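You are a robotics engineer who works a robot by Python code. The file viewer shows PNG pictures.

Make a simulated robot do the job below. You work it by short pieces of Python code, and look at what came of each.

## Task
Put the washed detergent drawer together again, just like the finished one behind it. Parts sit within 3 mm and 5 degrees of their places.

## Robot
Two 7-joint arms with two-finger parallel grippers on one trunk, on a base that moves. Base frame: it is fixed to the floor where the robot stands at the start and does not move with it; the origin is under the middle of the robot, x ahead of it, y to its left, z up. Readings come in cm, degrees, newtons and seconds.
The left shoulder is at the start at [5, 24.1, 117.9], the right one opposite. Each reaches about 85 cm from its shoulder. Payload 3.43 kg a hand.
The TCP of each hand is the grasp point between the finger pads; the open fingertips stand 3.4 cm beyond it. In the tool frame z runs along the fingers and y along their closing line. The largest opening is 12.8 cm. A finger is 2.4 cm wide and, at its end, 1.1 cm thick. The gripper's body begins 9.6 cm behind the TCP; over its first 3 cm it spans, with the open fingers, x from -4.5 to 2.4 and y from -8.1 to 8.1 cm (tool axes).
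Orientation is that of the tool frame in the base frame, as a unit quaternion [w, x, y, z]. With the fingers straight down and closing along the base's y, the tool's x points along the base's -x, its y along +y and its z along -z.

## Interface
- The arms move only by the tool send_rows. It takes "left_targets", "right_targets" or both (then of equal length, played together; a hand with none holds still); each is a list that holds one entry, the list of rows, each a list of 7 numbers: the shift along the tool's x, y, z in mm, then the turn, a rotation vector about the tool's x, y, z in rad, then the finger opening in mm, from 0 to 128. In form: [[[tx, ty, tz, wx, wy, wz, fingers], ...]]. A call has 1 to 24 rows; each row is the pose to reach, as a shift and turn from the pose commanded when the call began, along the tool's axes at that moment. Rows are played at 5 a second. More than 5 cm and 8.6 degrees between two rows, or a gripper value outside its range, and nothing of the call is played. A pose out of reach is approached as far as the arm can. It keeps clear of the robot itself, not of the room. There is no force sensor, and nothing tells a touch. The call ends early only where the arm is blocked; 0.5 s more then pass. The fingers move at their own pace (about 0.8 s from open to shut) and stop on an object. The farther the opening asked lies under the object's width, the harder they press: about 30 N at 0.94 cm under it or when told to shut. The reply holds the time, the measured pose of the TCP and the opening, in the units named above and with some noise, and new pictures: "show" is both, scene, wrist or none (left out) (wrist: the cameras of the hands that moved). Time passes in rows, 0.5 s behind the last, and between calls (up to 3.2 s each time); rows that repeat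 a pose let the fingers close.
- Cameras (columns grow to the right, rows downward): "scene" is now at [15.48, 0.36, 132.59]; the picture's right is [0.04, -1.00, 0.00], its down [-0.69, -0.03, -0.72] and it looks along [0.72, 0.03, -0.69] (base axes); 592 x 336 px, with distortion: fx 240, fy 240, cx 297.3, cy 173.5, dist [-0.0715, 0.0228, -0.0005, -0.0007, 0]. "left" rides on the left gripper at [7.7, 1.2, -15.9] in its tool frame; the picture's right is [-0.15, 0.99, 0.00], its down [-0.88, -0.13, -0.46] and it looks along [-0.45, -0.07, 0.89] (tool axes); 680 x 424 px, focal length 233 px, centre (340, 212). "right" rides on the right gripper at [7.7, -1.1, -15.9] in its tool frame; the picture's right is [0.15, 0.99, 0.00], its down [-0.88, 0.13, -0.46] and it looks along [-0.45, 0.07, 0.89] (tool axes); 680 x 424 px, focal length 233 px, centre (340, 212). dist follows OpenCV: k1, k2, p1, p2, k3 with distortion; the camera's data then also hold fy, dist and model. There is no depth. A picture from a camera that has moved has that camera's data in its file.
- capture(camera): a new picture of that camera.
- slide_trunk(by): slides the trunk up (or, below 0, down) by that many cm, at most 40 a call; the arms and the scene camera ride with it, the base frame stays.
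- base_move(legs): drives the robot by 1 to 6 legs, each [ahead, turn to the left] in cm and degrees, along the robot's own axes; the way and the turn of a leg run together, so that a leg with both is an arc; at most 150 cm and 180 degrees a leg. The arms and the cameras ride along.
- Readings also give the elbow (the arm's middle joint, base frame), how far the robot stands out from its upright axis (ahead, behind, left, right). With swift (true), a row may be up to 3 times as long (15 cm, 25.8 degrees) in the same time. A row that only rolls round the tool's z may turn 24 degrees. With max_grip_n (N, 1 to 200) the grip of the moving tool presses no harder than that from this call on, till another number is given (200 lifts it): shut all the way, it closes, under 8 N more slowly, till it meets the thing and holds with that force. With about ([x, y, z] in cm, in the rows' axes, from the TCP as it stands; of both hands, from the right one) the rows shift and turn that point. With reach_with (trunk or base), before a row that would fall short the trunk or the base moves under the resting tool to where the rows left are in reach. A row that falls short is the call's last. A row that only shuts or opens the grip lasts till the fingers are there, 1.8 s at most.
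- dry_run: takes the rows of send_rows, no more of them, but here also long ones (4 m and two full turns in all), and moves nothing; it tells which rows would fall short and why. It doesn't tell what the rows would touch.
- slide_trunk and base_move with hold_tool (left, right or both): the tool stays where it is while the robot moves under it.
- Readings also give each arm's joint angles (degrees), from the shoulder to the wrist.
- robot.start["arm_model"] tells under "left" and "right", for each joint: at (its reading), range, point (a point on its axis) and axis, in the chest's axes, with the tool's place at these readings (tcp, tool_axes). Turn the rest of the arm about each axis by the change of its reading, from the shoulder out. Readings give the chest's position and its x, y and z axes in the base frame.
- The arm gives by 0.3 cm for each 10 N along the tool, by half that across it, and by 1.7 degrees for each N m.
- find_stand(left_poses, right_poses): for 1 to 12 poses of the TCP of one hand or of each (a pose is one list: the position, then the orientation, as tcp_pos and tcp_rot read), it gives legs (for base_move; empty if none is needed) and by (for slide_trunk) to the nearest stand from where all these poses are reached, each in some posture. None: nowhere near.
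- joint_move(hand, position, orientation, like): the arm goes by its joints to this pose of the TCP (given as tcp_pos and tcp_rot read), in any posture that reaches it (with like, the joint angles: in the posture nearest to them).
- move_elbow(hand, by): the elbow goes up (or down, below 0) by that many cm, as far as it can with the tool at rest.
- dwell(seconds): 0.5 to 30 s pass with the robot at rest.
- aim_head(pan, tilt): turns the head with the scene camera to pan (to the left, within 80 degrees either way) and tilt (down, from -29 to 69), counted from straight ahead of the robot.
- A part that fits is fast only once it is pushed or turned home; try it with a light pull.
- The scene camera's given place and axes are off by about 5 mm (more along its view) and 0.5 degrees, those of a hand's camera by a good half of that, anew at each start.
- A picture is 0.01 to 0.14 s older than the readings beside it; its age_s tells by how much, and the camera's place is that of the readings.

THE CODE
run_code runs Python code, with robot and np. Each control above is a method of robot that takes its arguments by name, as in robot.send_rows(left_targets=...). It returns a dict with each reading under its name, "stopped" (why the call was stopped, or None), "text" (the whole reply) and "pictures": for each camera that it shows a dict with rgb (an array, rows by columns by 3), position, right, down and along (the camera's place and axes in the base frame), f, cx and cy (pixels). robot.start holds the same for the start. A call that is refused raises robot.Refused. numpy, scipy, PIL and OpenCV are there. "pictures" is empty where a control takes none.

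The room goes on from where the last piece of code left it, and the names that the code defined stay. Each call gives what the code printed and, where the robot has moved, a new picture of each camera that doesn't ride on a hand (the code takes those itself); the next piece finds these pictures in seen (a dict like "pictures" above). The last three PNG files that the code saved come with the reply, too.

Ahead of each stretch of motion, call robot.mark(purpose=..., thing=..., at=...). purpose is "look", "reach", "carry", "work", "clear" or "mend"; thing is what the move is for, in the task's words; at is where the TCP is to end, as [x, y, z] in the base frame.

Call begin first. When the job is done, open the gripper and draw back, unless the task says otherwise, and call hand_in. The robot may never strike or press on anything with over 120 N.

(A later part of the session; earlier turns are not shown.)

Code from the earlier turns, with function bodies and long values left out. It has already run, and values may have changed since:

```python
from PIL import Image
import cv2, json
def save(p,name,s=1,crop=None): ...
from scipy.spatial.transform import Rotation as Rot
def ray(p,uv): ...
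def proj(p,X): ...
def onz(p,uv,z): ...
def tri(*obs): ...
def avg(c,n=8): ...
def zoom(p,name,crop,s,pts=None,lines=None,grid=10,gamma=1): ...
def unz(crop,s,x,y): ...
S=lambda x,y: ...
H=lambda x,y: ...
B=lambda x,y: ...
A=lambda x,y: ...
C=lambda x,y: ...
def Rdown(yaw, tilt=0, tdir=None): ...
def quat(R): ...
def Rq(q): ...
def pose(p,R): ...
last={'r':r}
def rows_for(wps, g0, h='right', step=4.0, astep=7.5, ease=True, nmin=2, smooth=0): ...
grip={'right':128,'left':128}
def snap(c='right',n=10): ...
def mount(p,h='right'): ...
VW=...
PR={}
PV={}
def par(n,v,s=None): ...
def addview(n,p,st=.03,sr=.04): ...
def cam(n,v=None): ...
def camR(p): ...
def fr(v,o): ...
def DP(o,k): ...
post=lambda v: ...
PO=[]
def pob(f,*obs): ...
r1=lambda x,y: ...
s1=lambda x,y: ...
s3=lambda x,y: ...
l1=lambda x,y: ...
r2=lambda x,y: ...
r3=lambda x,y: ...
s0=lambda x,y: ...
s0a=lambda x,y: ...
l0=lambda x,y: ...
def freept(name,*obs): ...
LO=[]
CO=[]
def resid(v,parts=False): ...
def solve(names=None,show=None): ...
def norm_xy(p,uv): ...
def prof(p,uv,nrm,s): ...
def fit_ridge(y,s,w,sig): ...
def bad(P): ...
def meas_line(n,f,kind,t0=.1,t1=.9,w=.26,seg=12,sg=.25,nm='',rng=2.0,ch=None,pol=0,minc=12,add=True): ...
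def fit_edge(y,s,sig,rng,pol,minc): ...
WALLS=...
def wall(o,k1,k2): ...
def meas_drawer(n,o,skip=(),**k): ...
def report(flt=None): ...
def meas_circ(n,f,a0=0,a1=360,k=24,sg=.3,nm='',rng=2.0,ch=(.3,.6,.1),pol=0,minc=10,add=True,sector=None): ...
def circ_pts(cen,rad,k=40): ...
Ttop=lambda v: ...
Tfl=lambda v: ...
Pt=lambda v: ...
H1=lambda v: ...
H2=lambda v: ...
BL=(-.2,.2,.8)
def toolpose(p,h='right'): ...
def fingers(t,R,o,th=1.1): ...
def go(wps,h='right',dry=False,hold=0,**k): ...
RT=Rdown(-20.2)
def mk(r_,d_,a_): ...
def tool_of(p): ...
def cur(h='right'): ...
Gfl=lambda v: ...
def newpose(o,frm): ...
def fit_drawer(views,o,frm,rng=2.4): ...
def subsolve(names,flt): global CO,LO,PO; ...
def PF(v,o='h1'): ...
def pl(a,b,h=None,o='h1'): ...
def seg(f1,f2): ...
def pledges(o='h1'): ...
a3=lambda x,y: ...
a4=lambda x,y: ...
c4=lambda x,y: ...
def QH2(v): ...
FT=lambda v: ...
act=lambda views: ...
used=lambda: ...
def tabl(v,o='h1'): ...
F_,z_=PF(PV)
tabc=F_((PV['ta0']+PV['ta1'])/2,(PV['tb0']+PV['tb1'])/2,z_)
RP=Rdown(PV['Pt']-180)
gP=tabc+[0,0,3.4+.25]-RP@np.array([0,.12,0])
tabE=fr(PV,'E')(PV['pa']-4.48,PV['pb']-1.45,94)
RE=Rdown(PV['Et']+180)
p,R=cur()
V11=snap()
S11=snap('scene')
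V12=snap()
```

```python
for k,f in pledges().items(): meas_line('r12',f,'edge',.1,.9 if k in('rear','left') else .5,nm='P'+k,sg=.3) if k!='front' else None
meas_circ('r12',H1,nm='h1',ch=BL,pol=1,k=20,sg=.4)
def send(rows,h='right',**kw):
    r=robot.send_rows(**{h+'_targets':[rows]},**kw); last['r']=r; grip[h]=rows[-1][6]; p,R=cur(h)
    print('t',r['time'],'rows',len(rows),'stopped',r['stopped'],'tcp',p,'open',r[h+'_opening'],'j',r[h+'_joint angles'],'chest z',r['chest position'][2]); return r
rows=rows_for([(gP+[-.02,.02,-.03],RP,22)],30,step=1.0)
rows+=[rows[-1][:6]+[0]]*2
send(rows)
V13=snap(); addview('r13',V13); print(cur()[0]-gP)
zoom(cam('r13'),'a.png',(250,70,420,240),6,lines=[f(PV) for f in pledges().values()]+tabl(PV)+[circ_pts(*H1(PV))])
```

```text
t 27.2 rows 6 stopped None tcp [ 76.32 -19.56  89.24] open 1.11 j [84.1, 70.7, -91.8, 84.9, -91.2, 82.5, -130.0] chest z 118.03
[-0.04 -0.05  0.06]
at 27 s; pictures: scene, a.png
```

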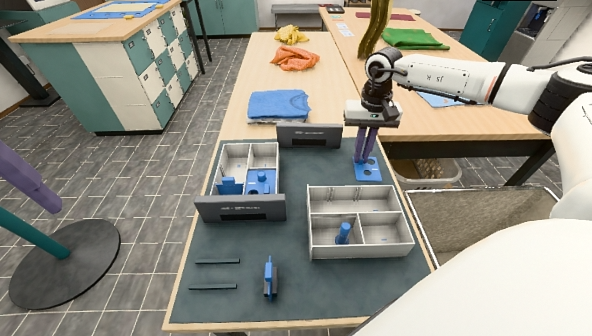

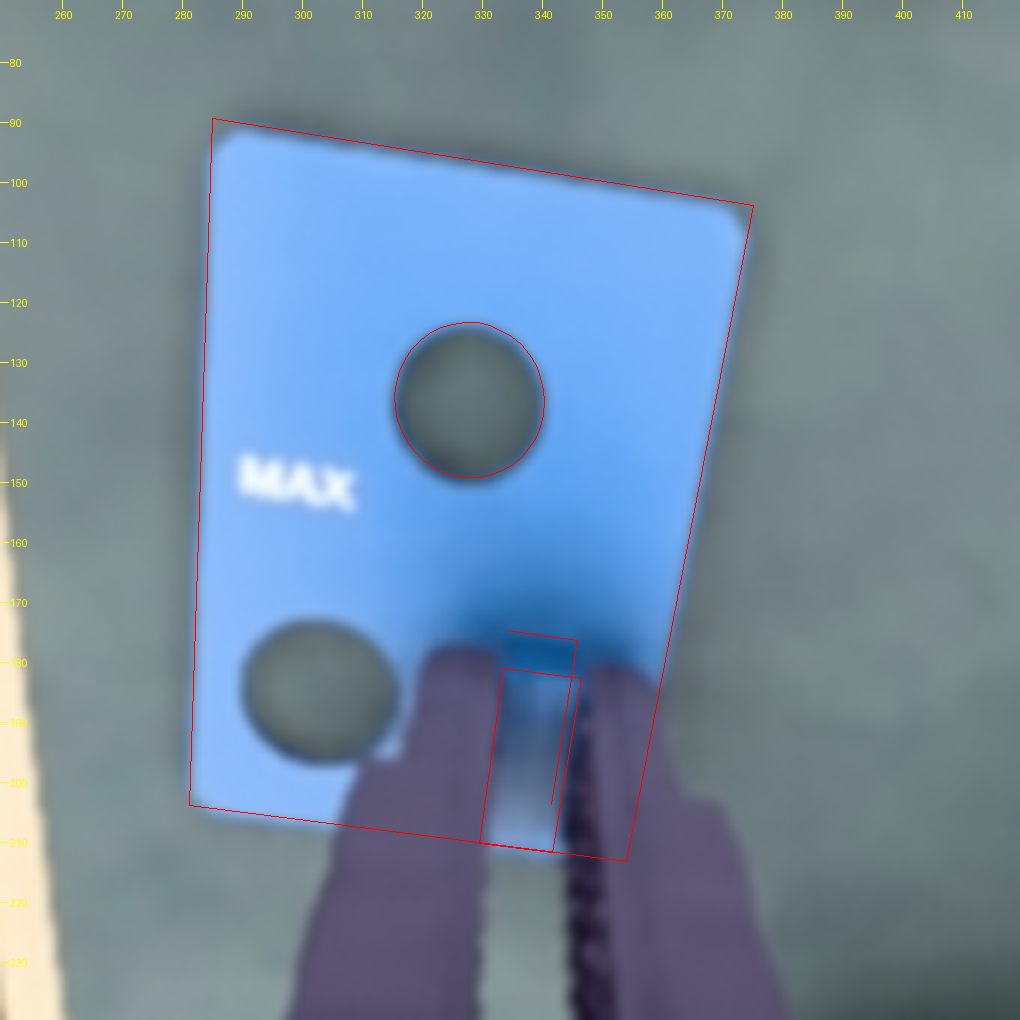

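```python
p13,R13=tool_of(V13)
holeE=fr(PV,'E11')(PV['pa'],PV['pb'],93.0); dth=PV['E11t']-PV['Pt']+360
Rz=lambda d:Rot.from_euler('z',d,degrees=True).as_matrix()
hole13=np.array([PV['h1x'],PV['h1y'],PV['h1z']])
RE=Rz(dth)@R13; tg=holeE-Rz(dth)@(hole13-p13); print(dth,tg)
wps=[(p13+[0,0,6.5],R13,0),(p13+[-3,3,9.3],Rz(10)@R13,0),(tg+[0,0,2.0],Rz(dth-2)@R13,0),(tg,RE,0)]
go(wps,dry=True,step=3,astep=7.5,smooth=.6)
robot.mark(purpose='carry',thing='cover plate',at=[tg[0],tg[1],93.8])
go(wps,step=3,astep=7.5,smooth=.6)
V14=snap(); addview('r14',V14); S14=snap('scene'); addview('s14',S14)
zoom(cam('r14'),'a.png',(180,0,480,260),5,lines=[wall('E11',*w)(PV) for w in WALLS]+[circ_pts(holeE*[1,1,0]+[0,0,91.85],.9)])
zoom(cam('s14'),'b.png',(290,140,430,270),7)
```

```text
93.79072152328217 [56.75  2.38 96.71]
17 every row is in reach
t 31.1 rows 17 stopped None tcp [56.75  2.46 96.66] err [-0.01  0.08 -0.05] rot err [-0.37  0.25 -0.07] open 1.11 j [97.2, 60.7, -91.1, 135.5, -83.5, 91.5, -163.3] chest z 117.44 mount [  7.65  -1.2  -15.88]
at 31 s; pictures: scene, a.png, b.png
```

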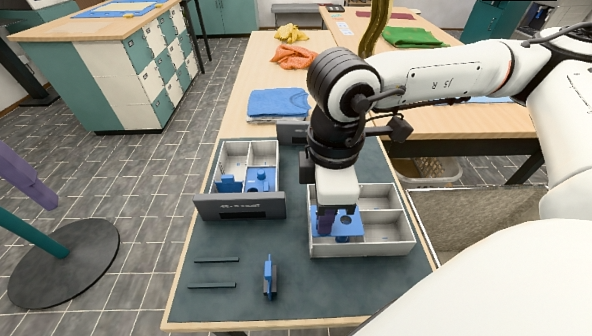

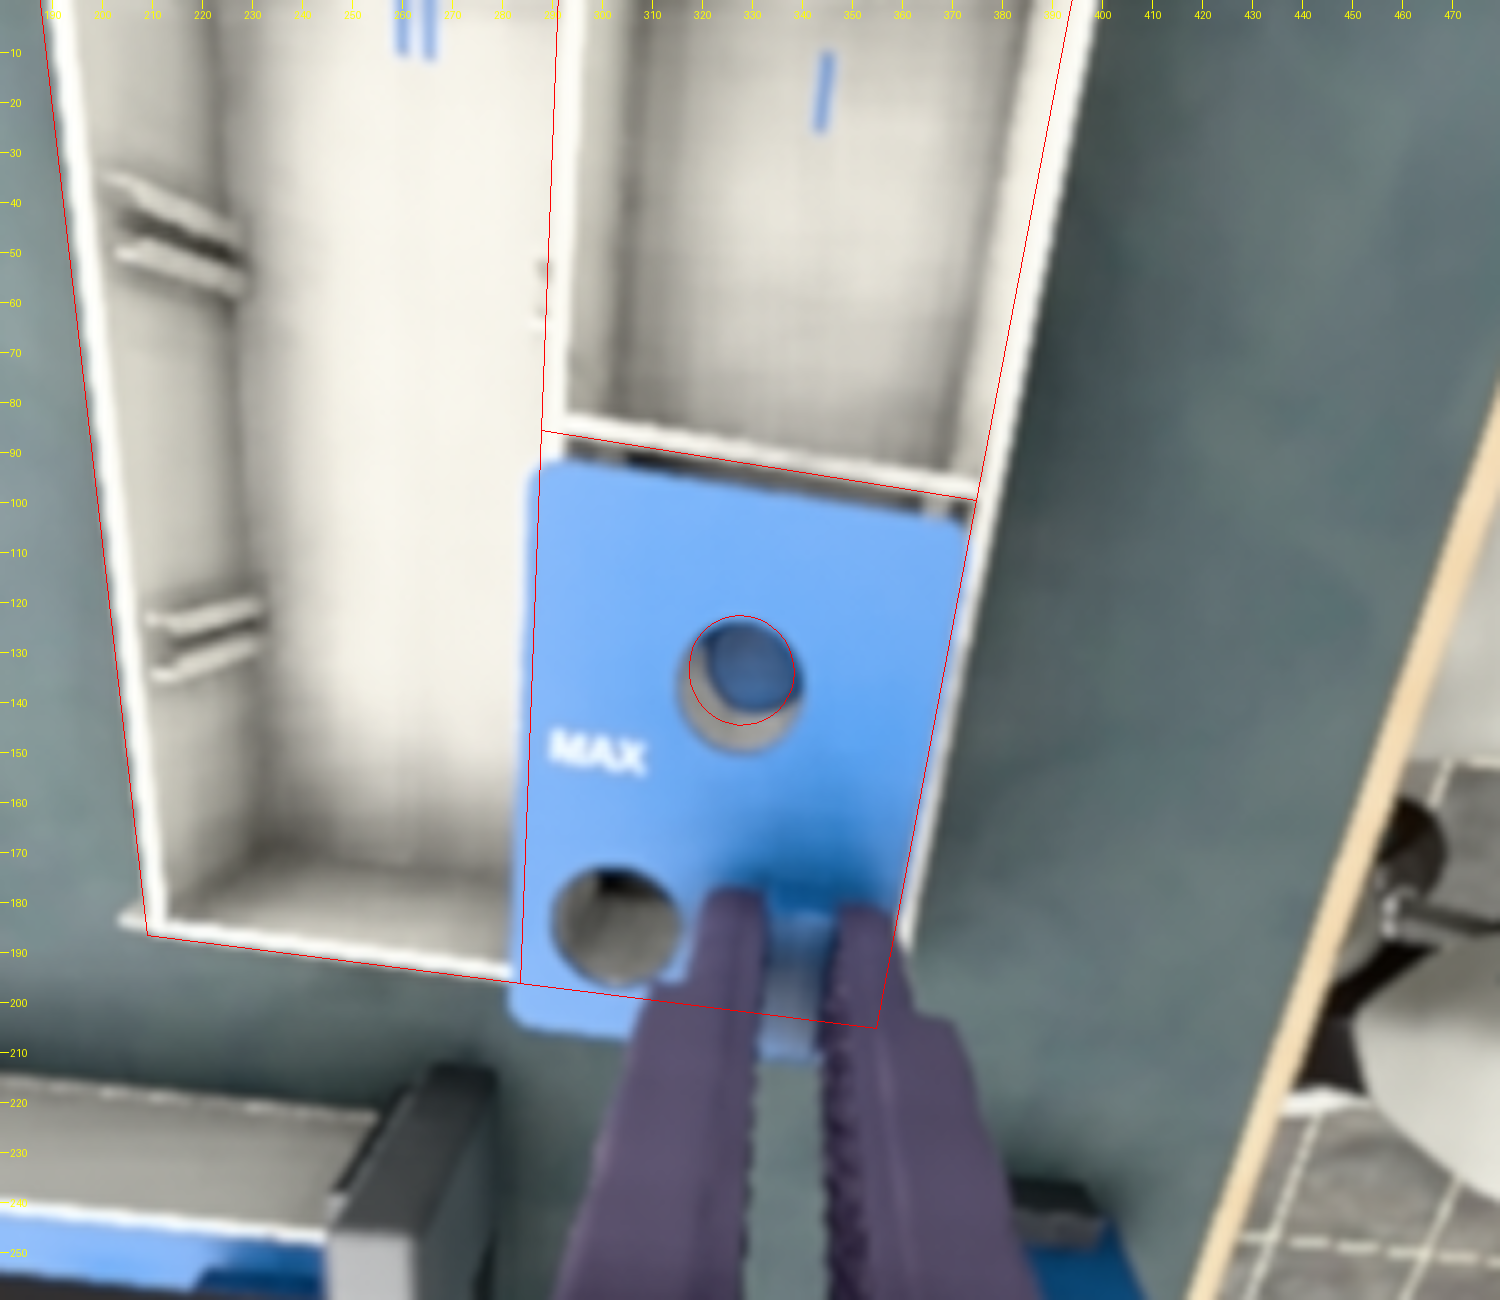

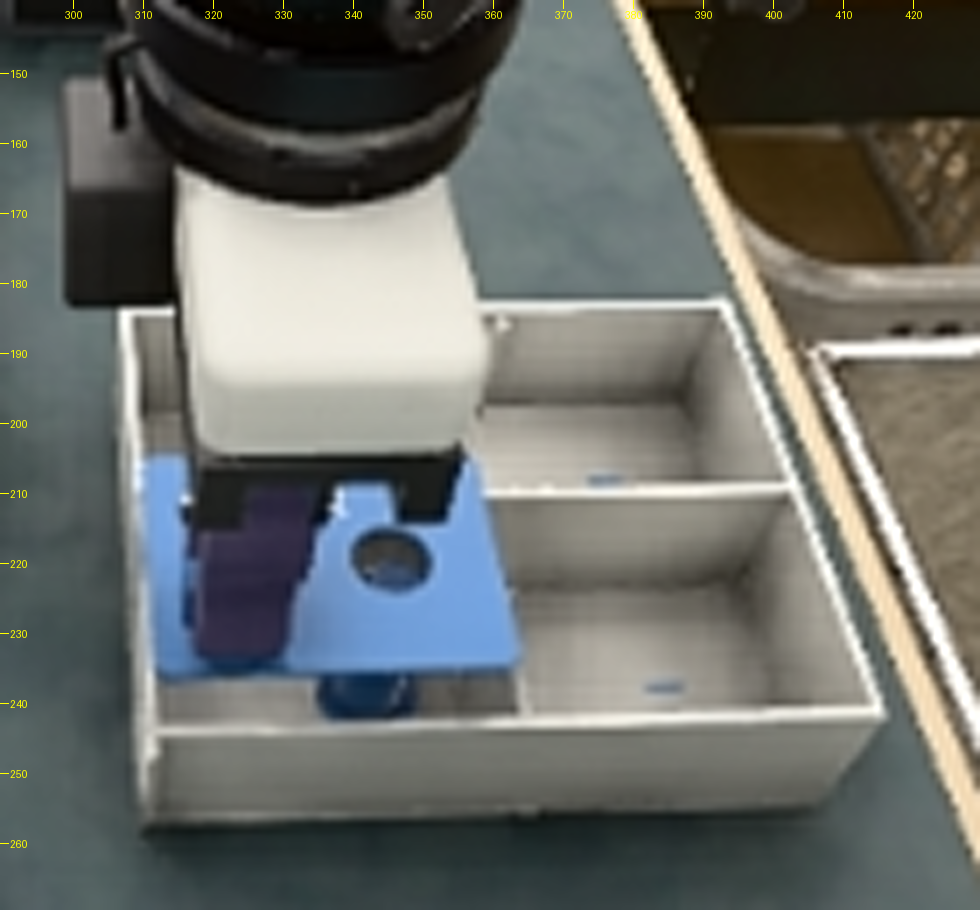

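```python
def meas_drawer_via(n,o,guess,skip=(),rng=2.4):
    # measure with a temporary pose, store against pose o
    for k,x in zip('xyt',guess): par('TMP'+k,x)
    for it in range(2):
        LO[:]=[x for x in LO if not x[4].startswith('TMP')]
        meas_drawer(n,'TMP',skip=skip,rng=rng); subsolve(['TMPx','TMPy','TMPt'],lambda x:x[4].startswith('TMP'))
    new=[x for x in LO if x[4].startswith('TMP')]; LO[:]=[x for x in LO if not x[4].startswith('TMP')]
    for f,n_,xy,sg,nm in new: LO.append((wall(o,nm[3:5],nm[5:7]),n_,xy,sg,o+nm[3:]))
    for k in 'xyt': PV.pop('TMP'+k); PR.pop('TMP'+k)
p14,R14=tool_of(V14)
g=np.array([PV['E11x'],PV['E11y'],0])+R14@np.array([.2,.2,0])
meas_drawer_via('r14','E11',[g[0],g[1],PV['E11t']],skip=('fmcm','frcr','frfm'))
meas_drawer('s14','E11',skip=('fmcm','fmfl','crcm','frfm','flrl'))
meas_drawer('r12','E11')
LO[:]=[x for x in LO if not(x[1]=='r11' and x[4]=='E11fmcm')]
for n in VW:
    if n[0]=='r' and n!='r0':
        for k in 'xyz': PR[n+'_t'+k]=(0,.05); PR[n+'_r'+k]=(0,.08)
h=p14+R14@R13.T@(hole13-p13); print(h)
par('Kx',h[0]);par('Ky',h[1]);par('Kt',PV['E11t']);par('Kz',h[2])
KH=lambda v:(np.array([v['Kx'],v['Ky'],v['Kz']]),v['h1r'])
def meas_plate(n,o):
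    for k,f in pledges(o).items(): meas_line(n,f,'edge',.1,.9,ch=(-.6,0,.6),nm=o+k,sg=.3)
    meas_circ(n,lambda v:(np.array([v[o+'x'],v[o+'y'],v[o+'z']]),v['h1r']),nm=o+'h',ch=(-.6,0,.6),pol=1,k=20,sg=.5)
meas_plate('r14','K')
solve(act(used()))
report(lambda o:o[1] in('r14','s14','r12','r11'))
print({n:np.round([PV[n+'_'+k] for k in ['tx','ty','tz','rx','ry','rz']],2).tolist() for n in used()})
print('tube',fr(PV,'E11')(PV['pa'],PV['pb'],91.85),'hole',KH(PV))
zoom(cam('r14'),'a.png',(260,70,400,230),8,lines=[wall('E11',*w)(PV) for w in WALLS]+[circ_pts(fr(PV,'E11')(PV['pa'],PV['pb'],91.85),.9),circ_pts(*KH(PV))]+[f(PV) for f in pledges('K').values()])
```

```text
rms 0.493025744022746
TMPx=62.06±0.01  TMPy=2.77±0.01  TMPt=-110.82±0.06
rms 0.5356730923796893
TMPx=62.06±0.01  TMPy=2.77±0.01  TMPt=-110.81±0.06
[56.33 -2.19 92.98]
rms 0.6858828304445018
scene_tx=0.20±0.11  scene_rx=0.31±0.10  scene_ty=-0.47±0.17  scene_ry=-0.08±0.10  scene_tz=0.53±0.16  scene_rz=0.10±0.09  left_tx=-0.24±0.12  left_rx=-0.21±0.10  left_ty=0.17±0.16  left_ry=-0.15±0.13  left_tz=0.22±0.19  left_rz=0.09±0.11  right_tx=0.24±0.05  right_rx=0.07±0.06  right_ty=-0.05±0.10  right_ry=-0.08±0.06  right_tz=-0.24±0.18  right_rz=-0.25±0.09  Ex=62.22±0.05  Ey=2.52±0.05  Et=-110.36±0.09  Fx=70.63±0.07  Fy=15.01±0.06  Ft=-19.57±0.10  L=19.78±0.03  W=14.79±0.02  mb=-0.02±0.00  ca=10.04±0.02  zr=90.72±0.21  z0=85.40±100.00  pa=6.87±0.02  pb=-3.78±0.02  pz=88.93±0.21  h1x=71.64±0.06  h1y=-19.00±0.06  h1z=85.53±0.21  h2x=74.98±0.06  h2y=-22.41±0.06  h2z=85.55±0.25  Fh2x=72.23±0.13  Fh2y=12.23±0.11  Fh2z=90.10±0.25  Ftubex=75.80±0.07  Ftubey=9.18±0.07  Ftubez=91.87±0.22  Tx=76.44±0.06  Ty=-0.10±0.06  Tz=91.36±0.21  Tr=0.90±0.02  Tfr=1.49±0.01  Tfz=85.58±0.21  pr=0.46±0.01  h1r=1.02±0.01  h2r=1.15±0.01  Gx=56.09±0.05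  Gy=-2.87±0.05  Gdz=5.69±0.05  Pt=155.55±0.16  Pf=-6.64±0.02  Pr=2.94±0.01  Pb0=-3.30±0.01  Pb1=3.57±0.01  ta0=-5.82±0.04  ta1=-3.13±0.04  tb0=-1.98±0.04  tb1=-0.92±0.06  th=1.63±0.08  Qx=75.87±0.07  Qy=9.10±0.07  Qt=-19.60±0.42  Qz=90.17±0.22  E11x=62.22±0.05  E11y=2.68±0.05  E11t=-110.78±0.11  Kx=56.51±0.05  Ky=-2.24±0.05  Kt=-110.87±0.20  Kz=92.98±0.21
r11 E11frfm:-0.08/0.00(1) E11rrrm:-0.04/0.06(5) E11rmrl:+0.13/0.06(3) E11crcm:-0.03/0.07(2) E11frcr:+0.02/0.11(7) E11crrr:-0.11/0.18(6) E11cmrm:+0.13/0.20(5)
r12 Prear:-0.14/0.04(5) Pleft:-0.03/0.12(7) Pright:+0.11/0.00(1) h1:+0.08/0.14(20)
r14 E11fmfl:-0.00/0.10(3) E11crcm:+0.02/0.00(2) E11crrr:+0.01/0.10(4) E11cmrm:-0.02/0.11(5) E11flrl:+0.00/0.06(10) Krear:+0.18/0.09(6) Kleft:-0.11/0.14(7) Kfront:+0.39/0.00(1) Kright:-0.17/0.11(5) Kh:-0.03/0.22(20)
s14 E11rrrm:-0.02/0.01(2) E11rmrl:-0.01/0.00(1) E11frcr:-0.01/0.08(3) E11crrr:+0.08/0.00(1) E11cmrm:-0.08/0.00(1)
{'l1': [-0.0, 0.0, -0.0, -0.01, 0.01, 0.01], 'r0': [0.0, 0.02, -0.0, 0.01, -0.0, 0.01], 'r11': [-0.01, 0.0, -0.02, 0.0, 0.02, -0.06], 's6': [0.01, -0.0, 0.0, -0.0, -0.01, 0.0], 's1': [-0.01, -0.0, -0.0, -0.0, 0.01, -0.0], 'r14': [-0.01, 0.02, -0.0, -0.02, -0.0, 0.04], 's3': [-0.0, -0.0, 0.01, 0.01, 0.0, -0.0], 's14': [0.0, 0.0, -0.0, 0.0, -0.0, 0.0], 'l0': [0.01, -0.02, 0.05, 0.03, -0.08, -0.03], 's11': [0.0, 0.0, 0.0, 0.0, -0.0, 0.01], 'r2': [0.04, -0.02, 0.03, -0.0, 0.01, -0.07], 'r4': [0.04, -0.02, 0.03, 0.01, 0.05, 0.04], 's0': [0.01, 0.06, -0.06, -0.02, -0.01, -0.04], 'r1': [0.0, -0.0, -0.08, -0.04, -0.07, -0.02], 'r3': [-0.04, -0.02, 0.03, -0.0, -0.05, 0.01], 'r12': [0.01, 0.02, -0.02, 0.01, -0.0, -0.0], 'r6': [-0.03, 0.02, 0.03, 0.04, 0.04, 0.03]}
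tube [56.25 -2.4  91.85] hole (array([56.51, -2.24, 92.98]), 1.024352919984511)
at 31 s; pictures: a.png
```

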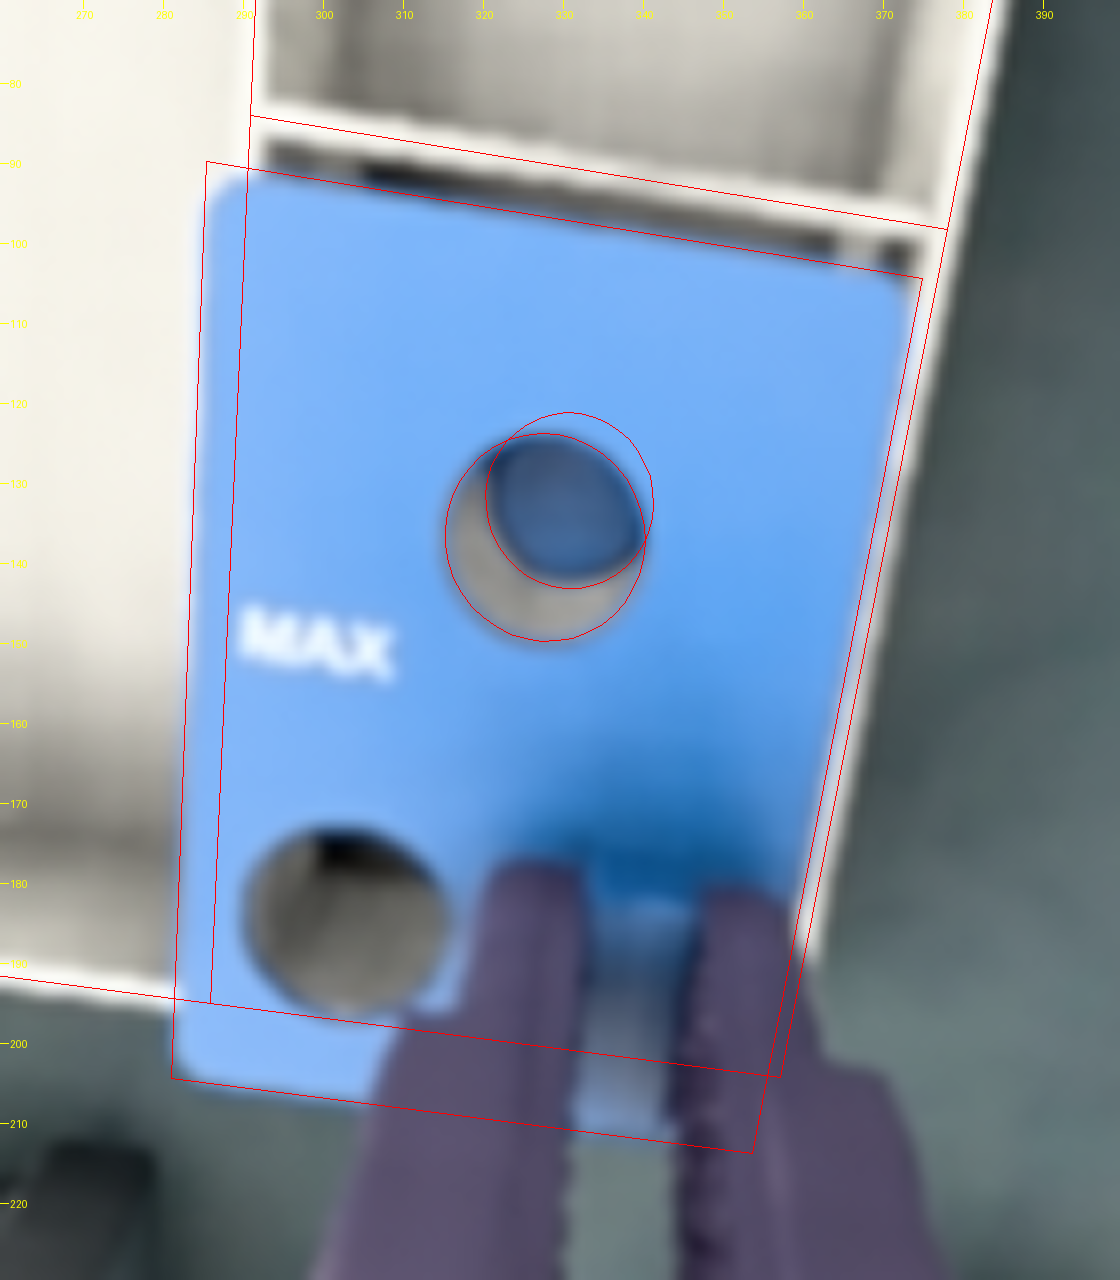

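```python
def check_plate(n,zguess=None):
    # relative pose of the held cover to the drawer, both measured in view n
    p,R=tool_of(VW[n]); h=p+R@R14.T@(np.array([PV['Kx'],PV['Ky'],PV['Kz']])-p14)
    o='K'+n; par(o+'x',h[0]);par(o+'y',h[1]);par(o+'t',PV['Kt']);par(o+'z',h[2],.1)
    meas_plate(n,o); subsolve([o+k for k in 'xytz'],lambda x:x[4].startswith(o))
    d='D'+n; newpose(d,'E11')
    for it in range(2):
        LO[:]=[x for x in LO if not x[4].startswith(d)]
        meas_drawer(n,d,skip=('fmcm','frcr','frfm'),rng=2.4); subsolve([d+k for k in 'xyt'],lambda x:x[4].startswith(d))
    e=fr(PV,d)(PV['pa'],PV['pb'],0)-[PV[o+'x'],PV[o+'y'],0]
    print('needed shift',e,'turn',PV[d+'t']-PV[o+'t'],'cover z',PV[o+'z'],'pred z',h[2])
    zoom(cam(n),'a.png',(260,70,400,230),7,lines=[wall(d,*w)(PV) for w in WALLS]+[circ_pts(fr(PV,d)(PV['pa'],PV['pb'],91.85),.9)]+[f(PV) for f in pledges(o).values()])
    zoom(cam(n),'b.png',(260,70,400,230),7)
    LO[:]=[x for x in LO if not(x[4].startswith(d) or x[4].startswith(o))]; CO[:]=[x for x in CO if not x[4].startswith(o)]
    res=(e,PV[d+'t']-PV[o+'t'],[PV[d+k] for k in 'xyt'])
    for k in list(PV):
        if k.startswith(o) or k.startswith(d): PV.pop(k); PR.pop(k)
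    return res
go([(p14+[-.24,-.15,-.65],RE,0)],nmin=3)
V15=snap(); addview('r15',V15); e15=check_plate('r15')
```

```text
t 31.9 rows 3 stopped None tcp [56.59  2.27 95.88] err [ 0.08 -0.04 -0.12] rot err [ 0.07 -0.09 -0.07] open 1.11 j [96.2, 61.6, -91.5, 136.3, -85.0, 90.5, -163.4] chest z 117.43 mount [  7.65  -1.2  -15.88]
rms 0.7355907590197902
Kr15x=56.36±0.01  Kr15y=-2.43±0.01  Kr15t=-110.83±0.17  Kr15z=92.19±0.04
rms 1.7200667609028366
Dr15x=62.20±0.01  Dr15y=2.62±0.01  Dr15t=-110.65±0.06
rms 1.764171987066368
Dr15x=62.19±0.01  Dr15y=2.62±0.01  Dr15t=-110.64±0.06
needed shift [-0.12 -0.05  0.  ] turn 0.18650109653839309 cover z 92.18665224473388 pred z 92.16812176769726
at 32 s; pictures: scene, a.png, b.png
```

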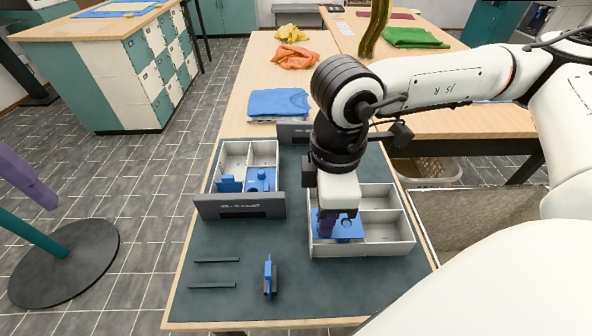

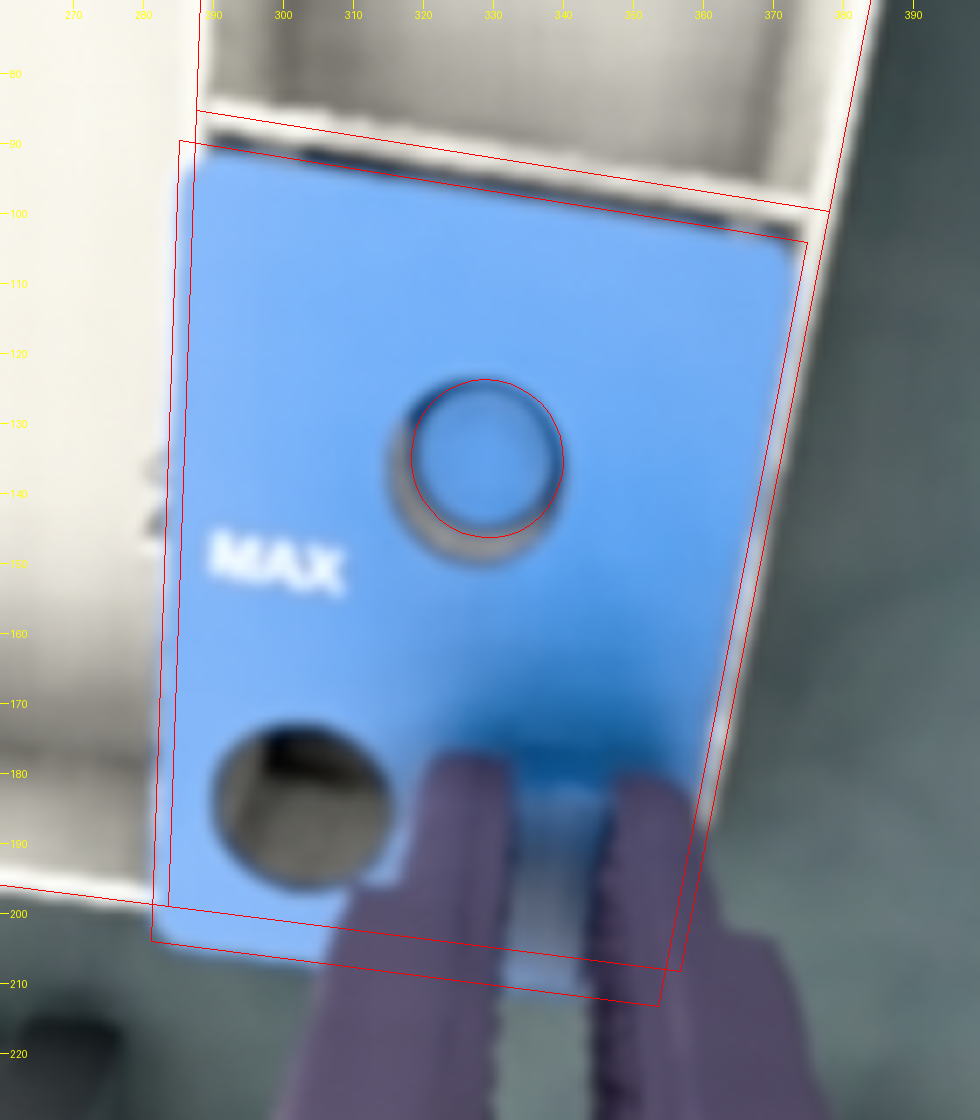

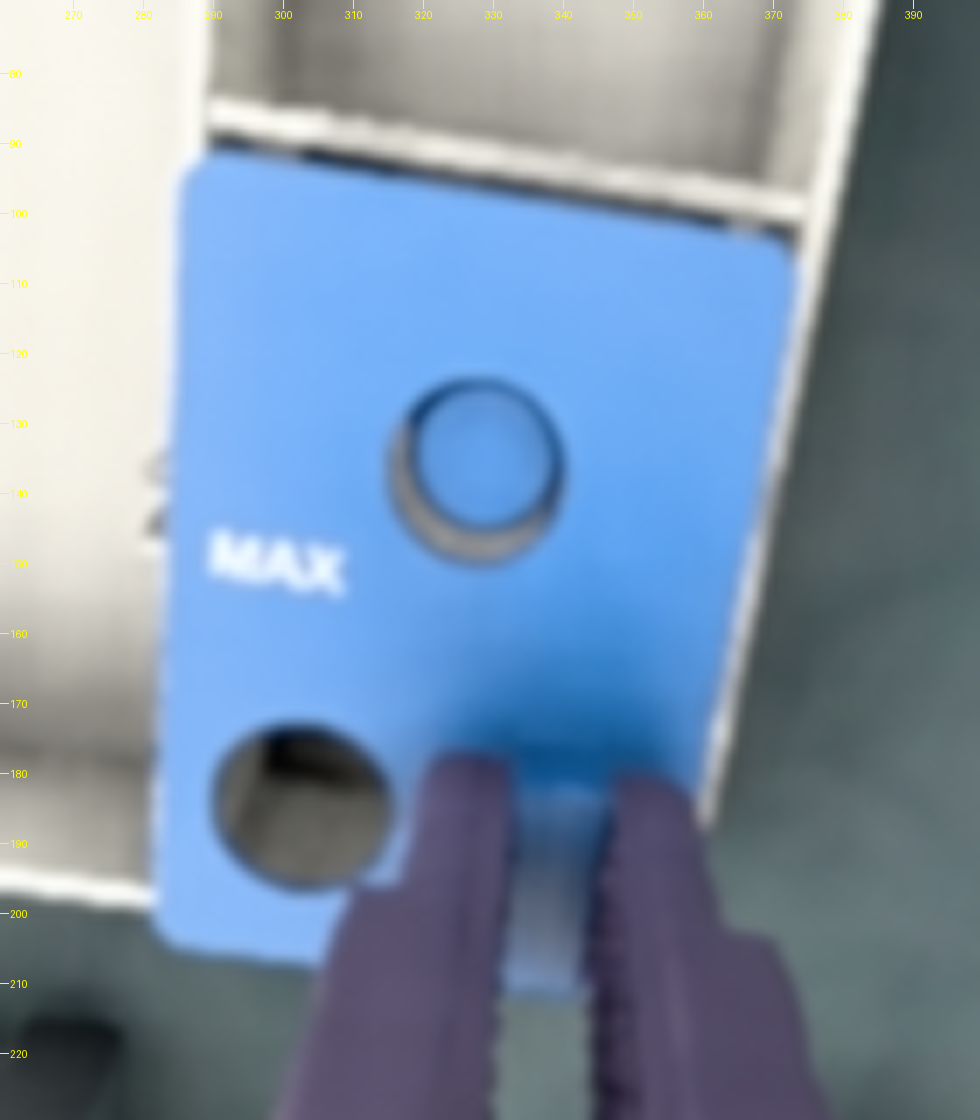

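```python
p,R=cur()
go([(p+[-.11,-.05,-.1],R,0),(p+[-.11,-.05,-1.05],R,0)],step=.35,ease=False)
V16=snap(); addview('r16',V16); e16=check_plate('r16')
```

```text
t 33.0 rows 4 stopped None tcp [56.3   2.25 94.9 ] err [-0.18  0.04  0.06] rot err [0.09 0.01 0.05] open 1.11 j [94.7, 61.8, -92.4, 136.8, -87.1, 89.4, -163.1] chest z 117.43 mount [  7.65  -1.2  -15.88]
rms 1.2397216186105902
Kr16x=56.07±0.01  Kr16y=-2.43±0.01  Kr16t=-110.88±0.17  Kr16z=91.20±0.03
rms 0.5317607497705139
Dr16x=62.12±0.01  Dr16y=2.63±0.01  Dr16t=-110.65±0.05
rms 0.5702705904493086
Dr16x=62.12±0.01  Dr16y=2.63±0.01  Dr16t=-110.65±0.05
needed shift [ 0.09 -0.04  0.  ] turn 0.22994880194974598 cover z 91.1969066205051 pred z 91.17251233008206
at 33 s; pictures: scene, a.png, b.png
```

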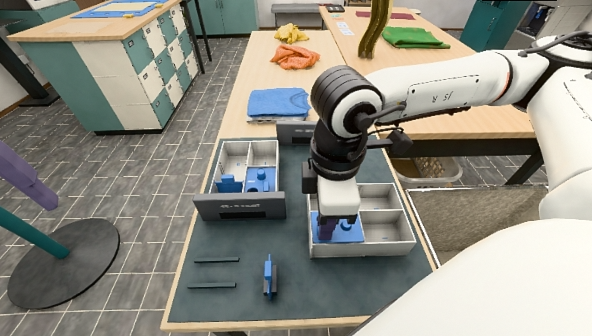

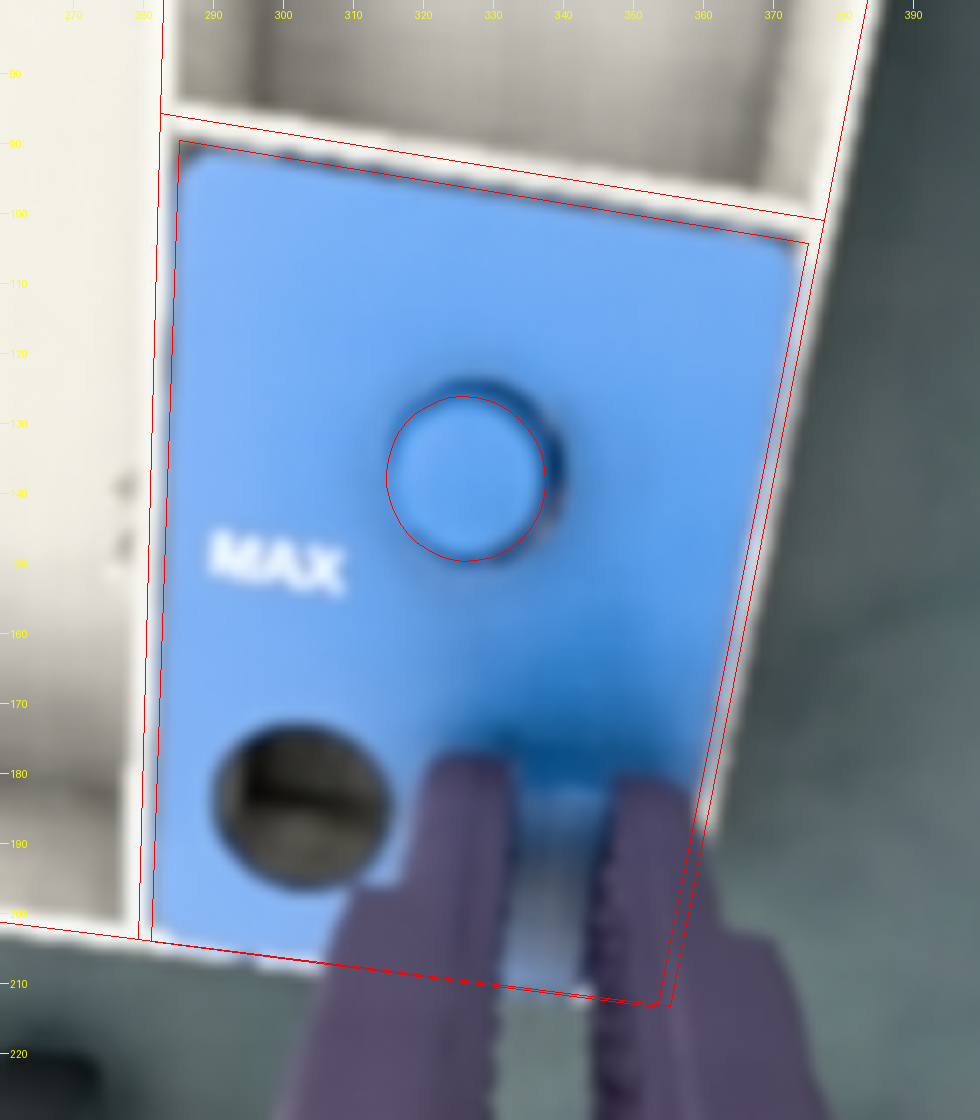

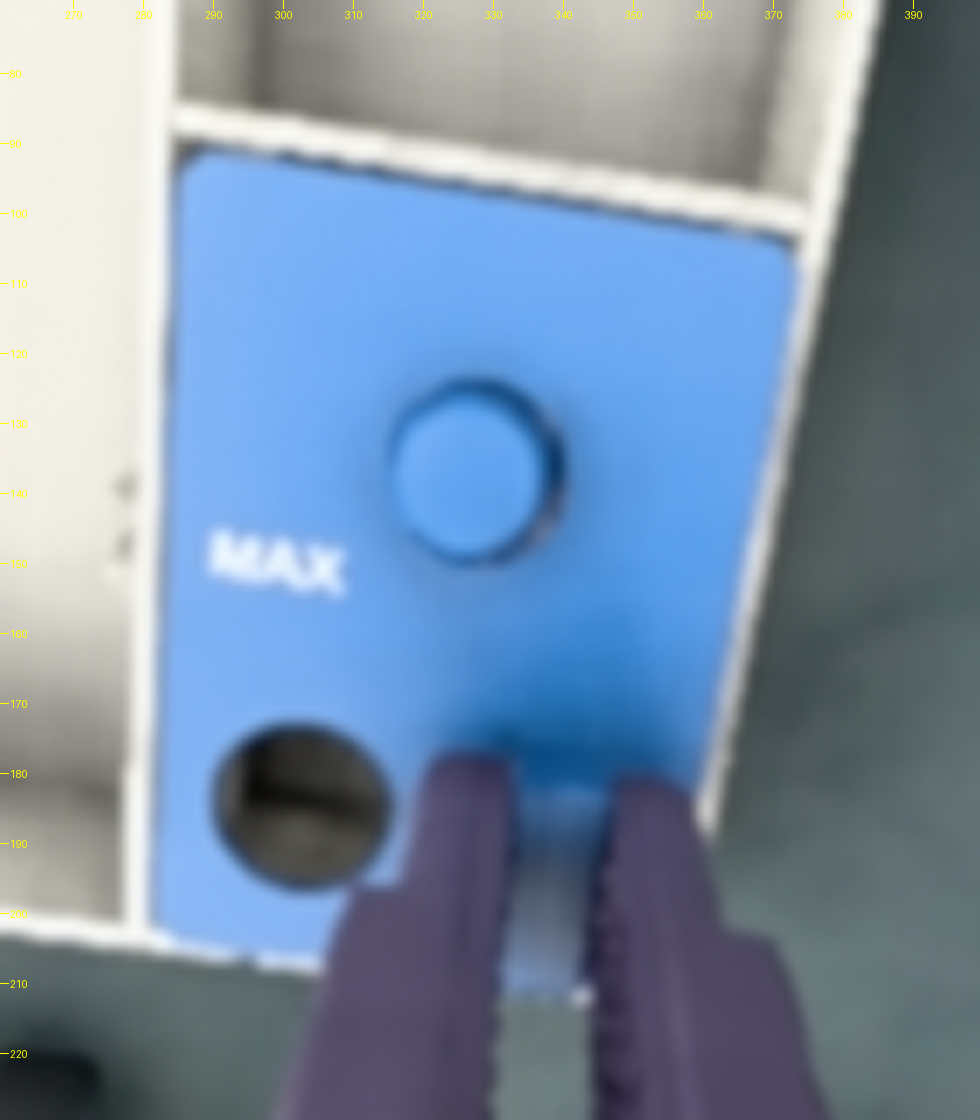

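```python
p,R=cur()
go([(p+[.07,-.04,-.12],Rz(.2)@R,0),(p+[.07,-.04,-1.1],Rz(.2)@R,0)],step=.35,ease=False)
V17=snap(); addview('r17',V17); e17=check_plate('r17')
```

```text
t 34.1 rows 4 stopped None tcp [56.43  2.22 93.8 ] err [0.06 0.01 0.01] rot err [-0.15 -0.22  0.25] open 1.11 j [93.3, 61.7, -93.3, 137.1, -89.6, 88.6, -163.2] chest z 117.44 mount [  7.65  -1.2  -15.88]
rms 1.2874729774880946
Kr17x=56.27±0.01  Kr17y=-2.44±0.01  Kr17t=-110.32±0.17  Kr17z=90.17±0.03
rms 2.6089100804802445
Dr17x=62.03±0.01  Dr17y=2.58±0.01  Dr17t=-110.29±0.07
rms 2.326280328515883
Dr17x=62.03±0.01  Dr17y=2.59±0.01  Dr17t=-110.29±0.07
needed shift [-0.17 -0.1   0.  ] turn 0.028073850400630818 cover z 90.1651714943014 pred z 90.09023818201312
at 34 s; pictures: scene, a.png, b.png
```

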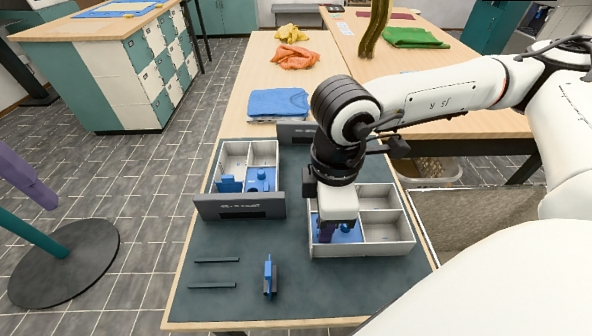

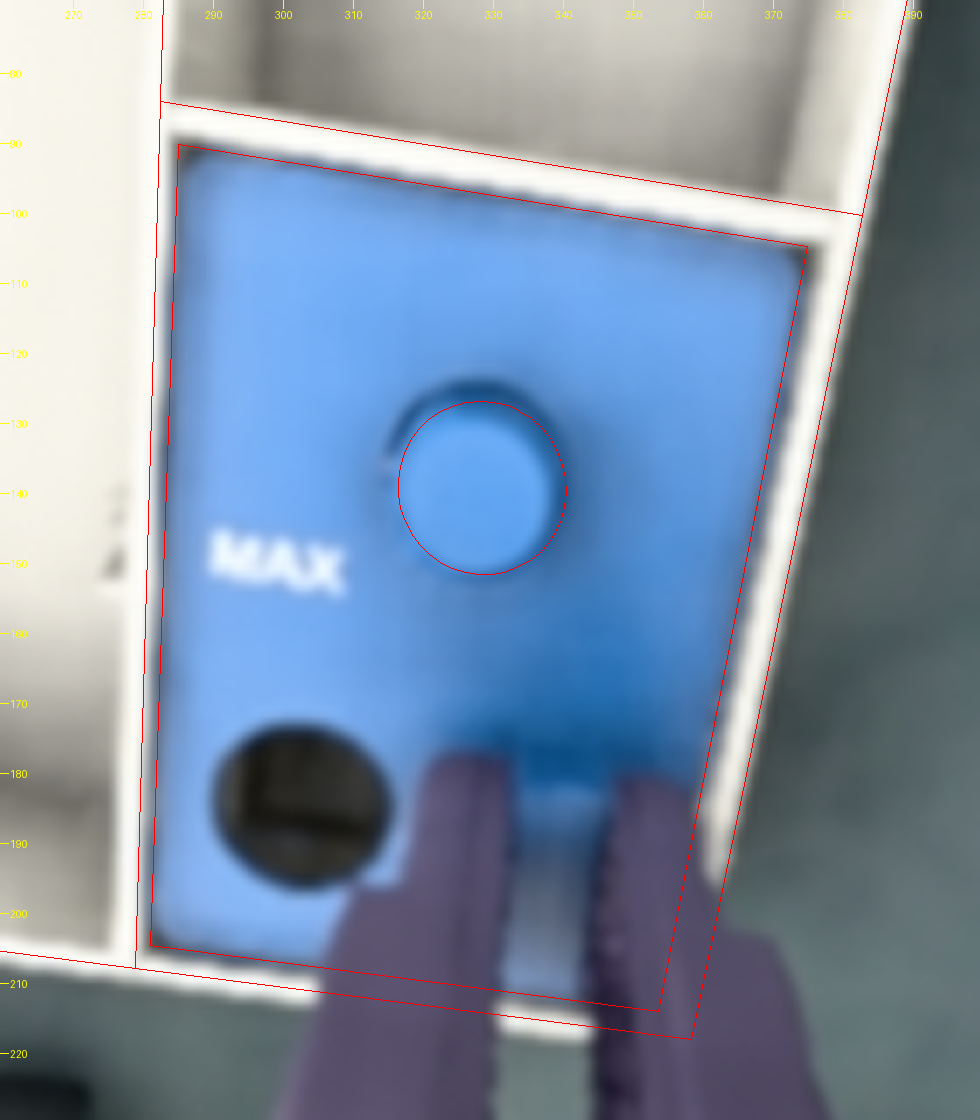

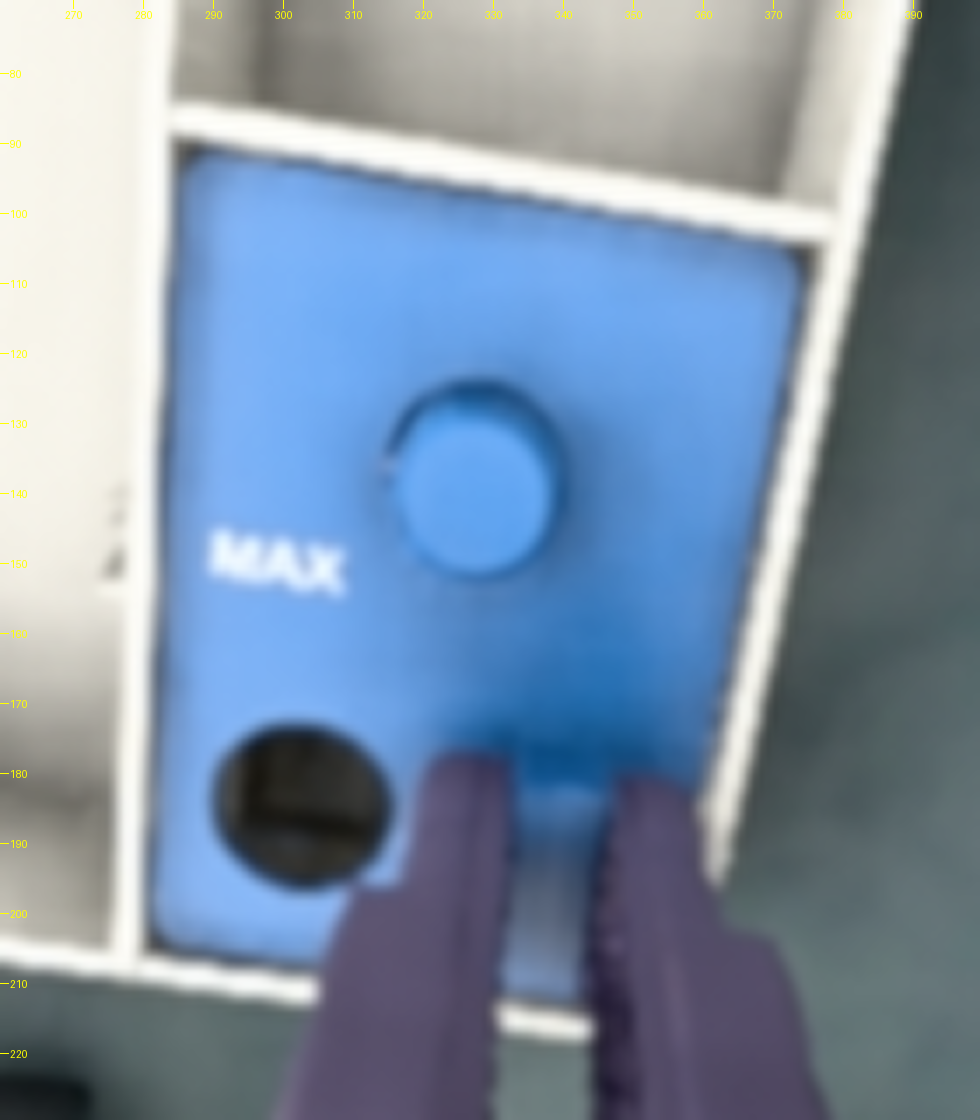

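```python
p17,R17=cur()
robot.mark(purpose='work',thing='cover plate',at=list(p17))
go([(p17+[0,0,-.7],R17,0)],nmin=3,ease=False)
V18=snap(); addview('r18',V18)
zoom(cam('r18'),'b.png',(260,70,400,230),7)
```

```text
t 34.9 rows 3 stopped None tcp [56.34  2.15 93.94] err [-0.1  -0.07  0.84] rot err [-0.07  0.14 -0.07] open 1.11 j [93.0, 61.6, -93.3, 136.7, -89.6, 88.6, -163.5] chest z 117.49 mount [  7.65  -1.2  -15.88]
at 35 s; pictures: scene, b.png
```

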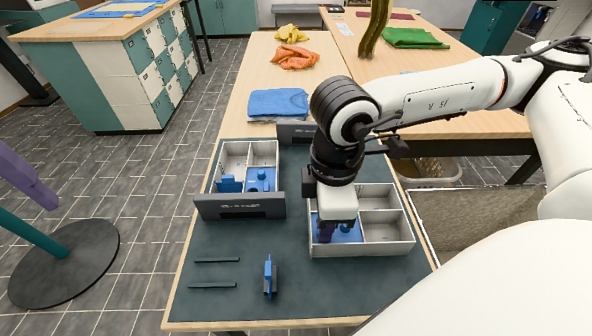

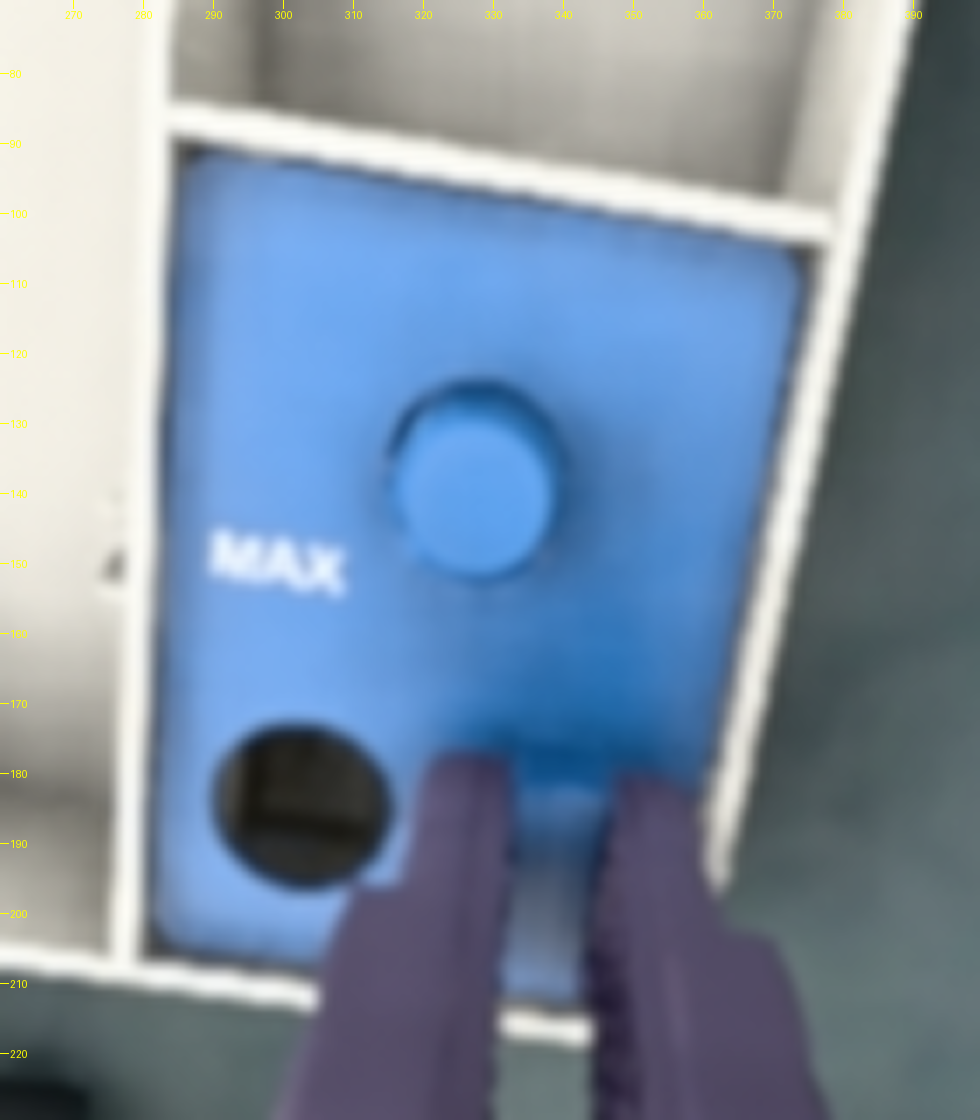

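```python
p,R=cur()
go([(p+[0,0,.75+.35],R,0)],nmin=3,ease=False)
V19=snap(); addview('r19',V19)
a=np.concatenate([V18['rgb'][0:250,180:420],V19['rgb'][0:250,180:420]],1); Image.fromarray(cv2.resize(a,None,fx=3,fy=3,interpolation=cv2.INTER_CUBIC)).save('a.png')
d=np.clip(128+2*(V19['f32']-V18['f32']),0,255).astype(np.uint8); Image.fromarray(cv2.resize(d[0:260,150:480],None,fx=3,fy=3,interpolation=cv2.INTER_CUBIC)).save('b.png')
```

```text
t 35.8 rows 3 stopped None tcp [56.47  2.17 94.35] err [ 0.13  0.02 -0.69] rot err [ 0.47 -0.21 -0.11] open 1.11 j [93.5, 62.2, -92.5, 137.2, -88.8, 88.8, -163.7] chest z 117.38 mount [  7.65  -1.2  -15.88]
at 36 s; pictures: scene, a.png, b.png
```

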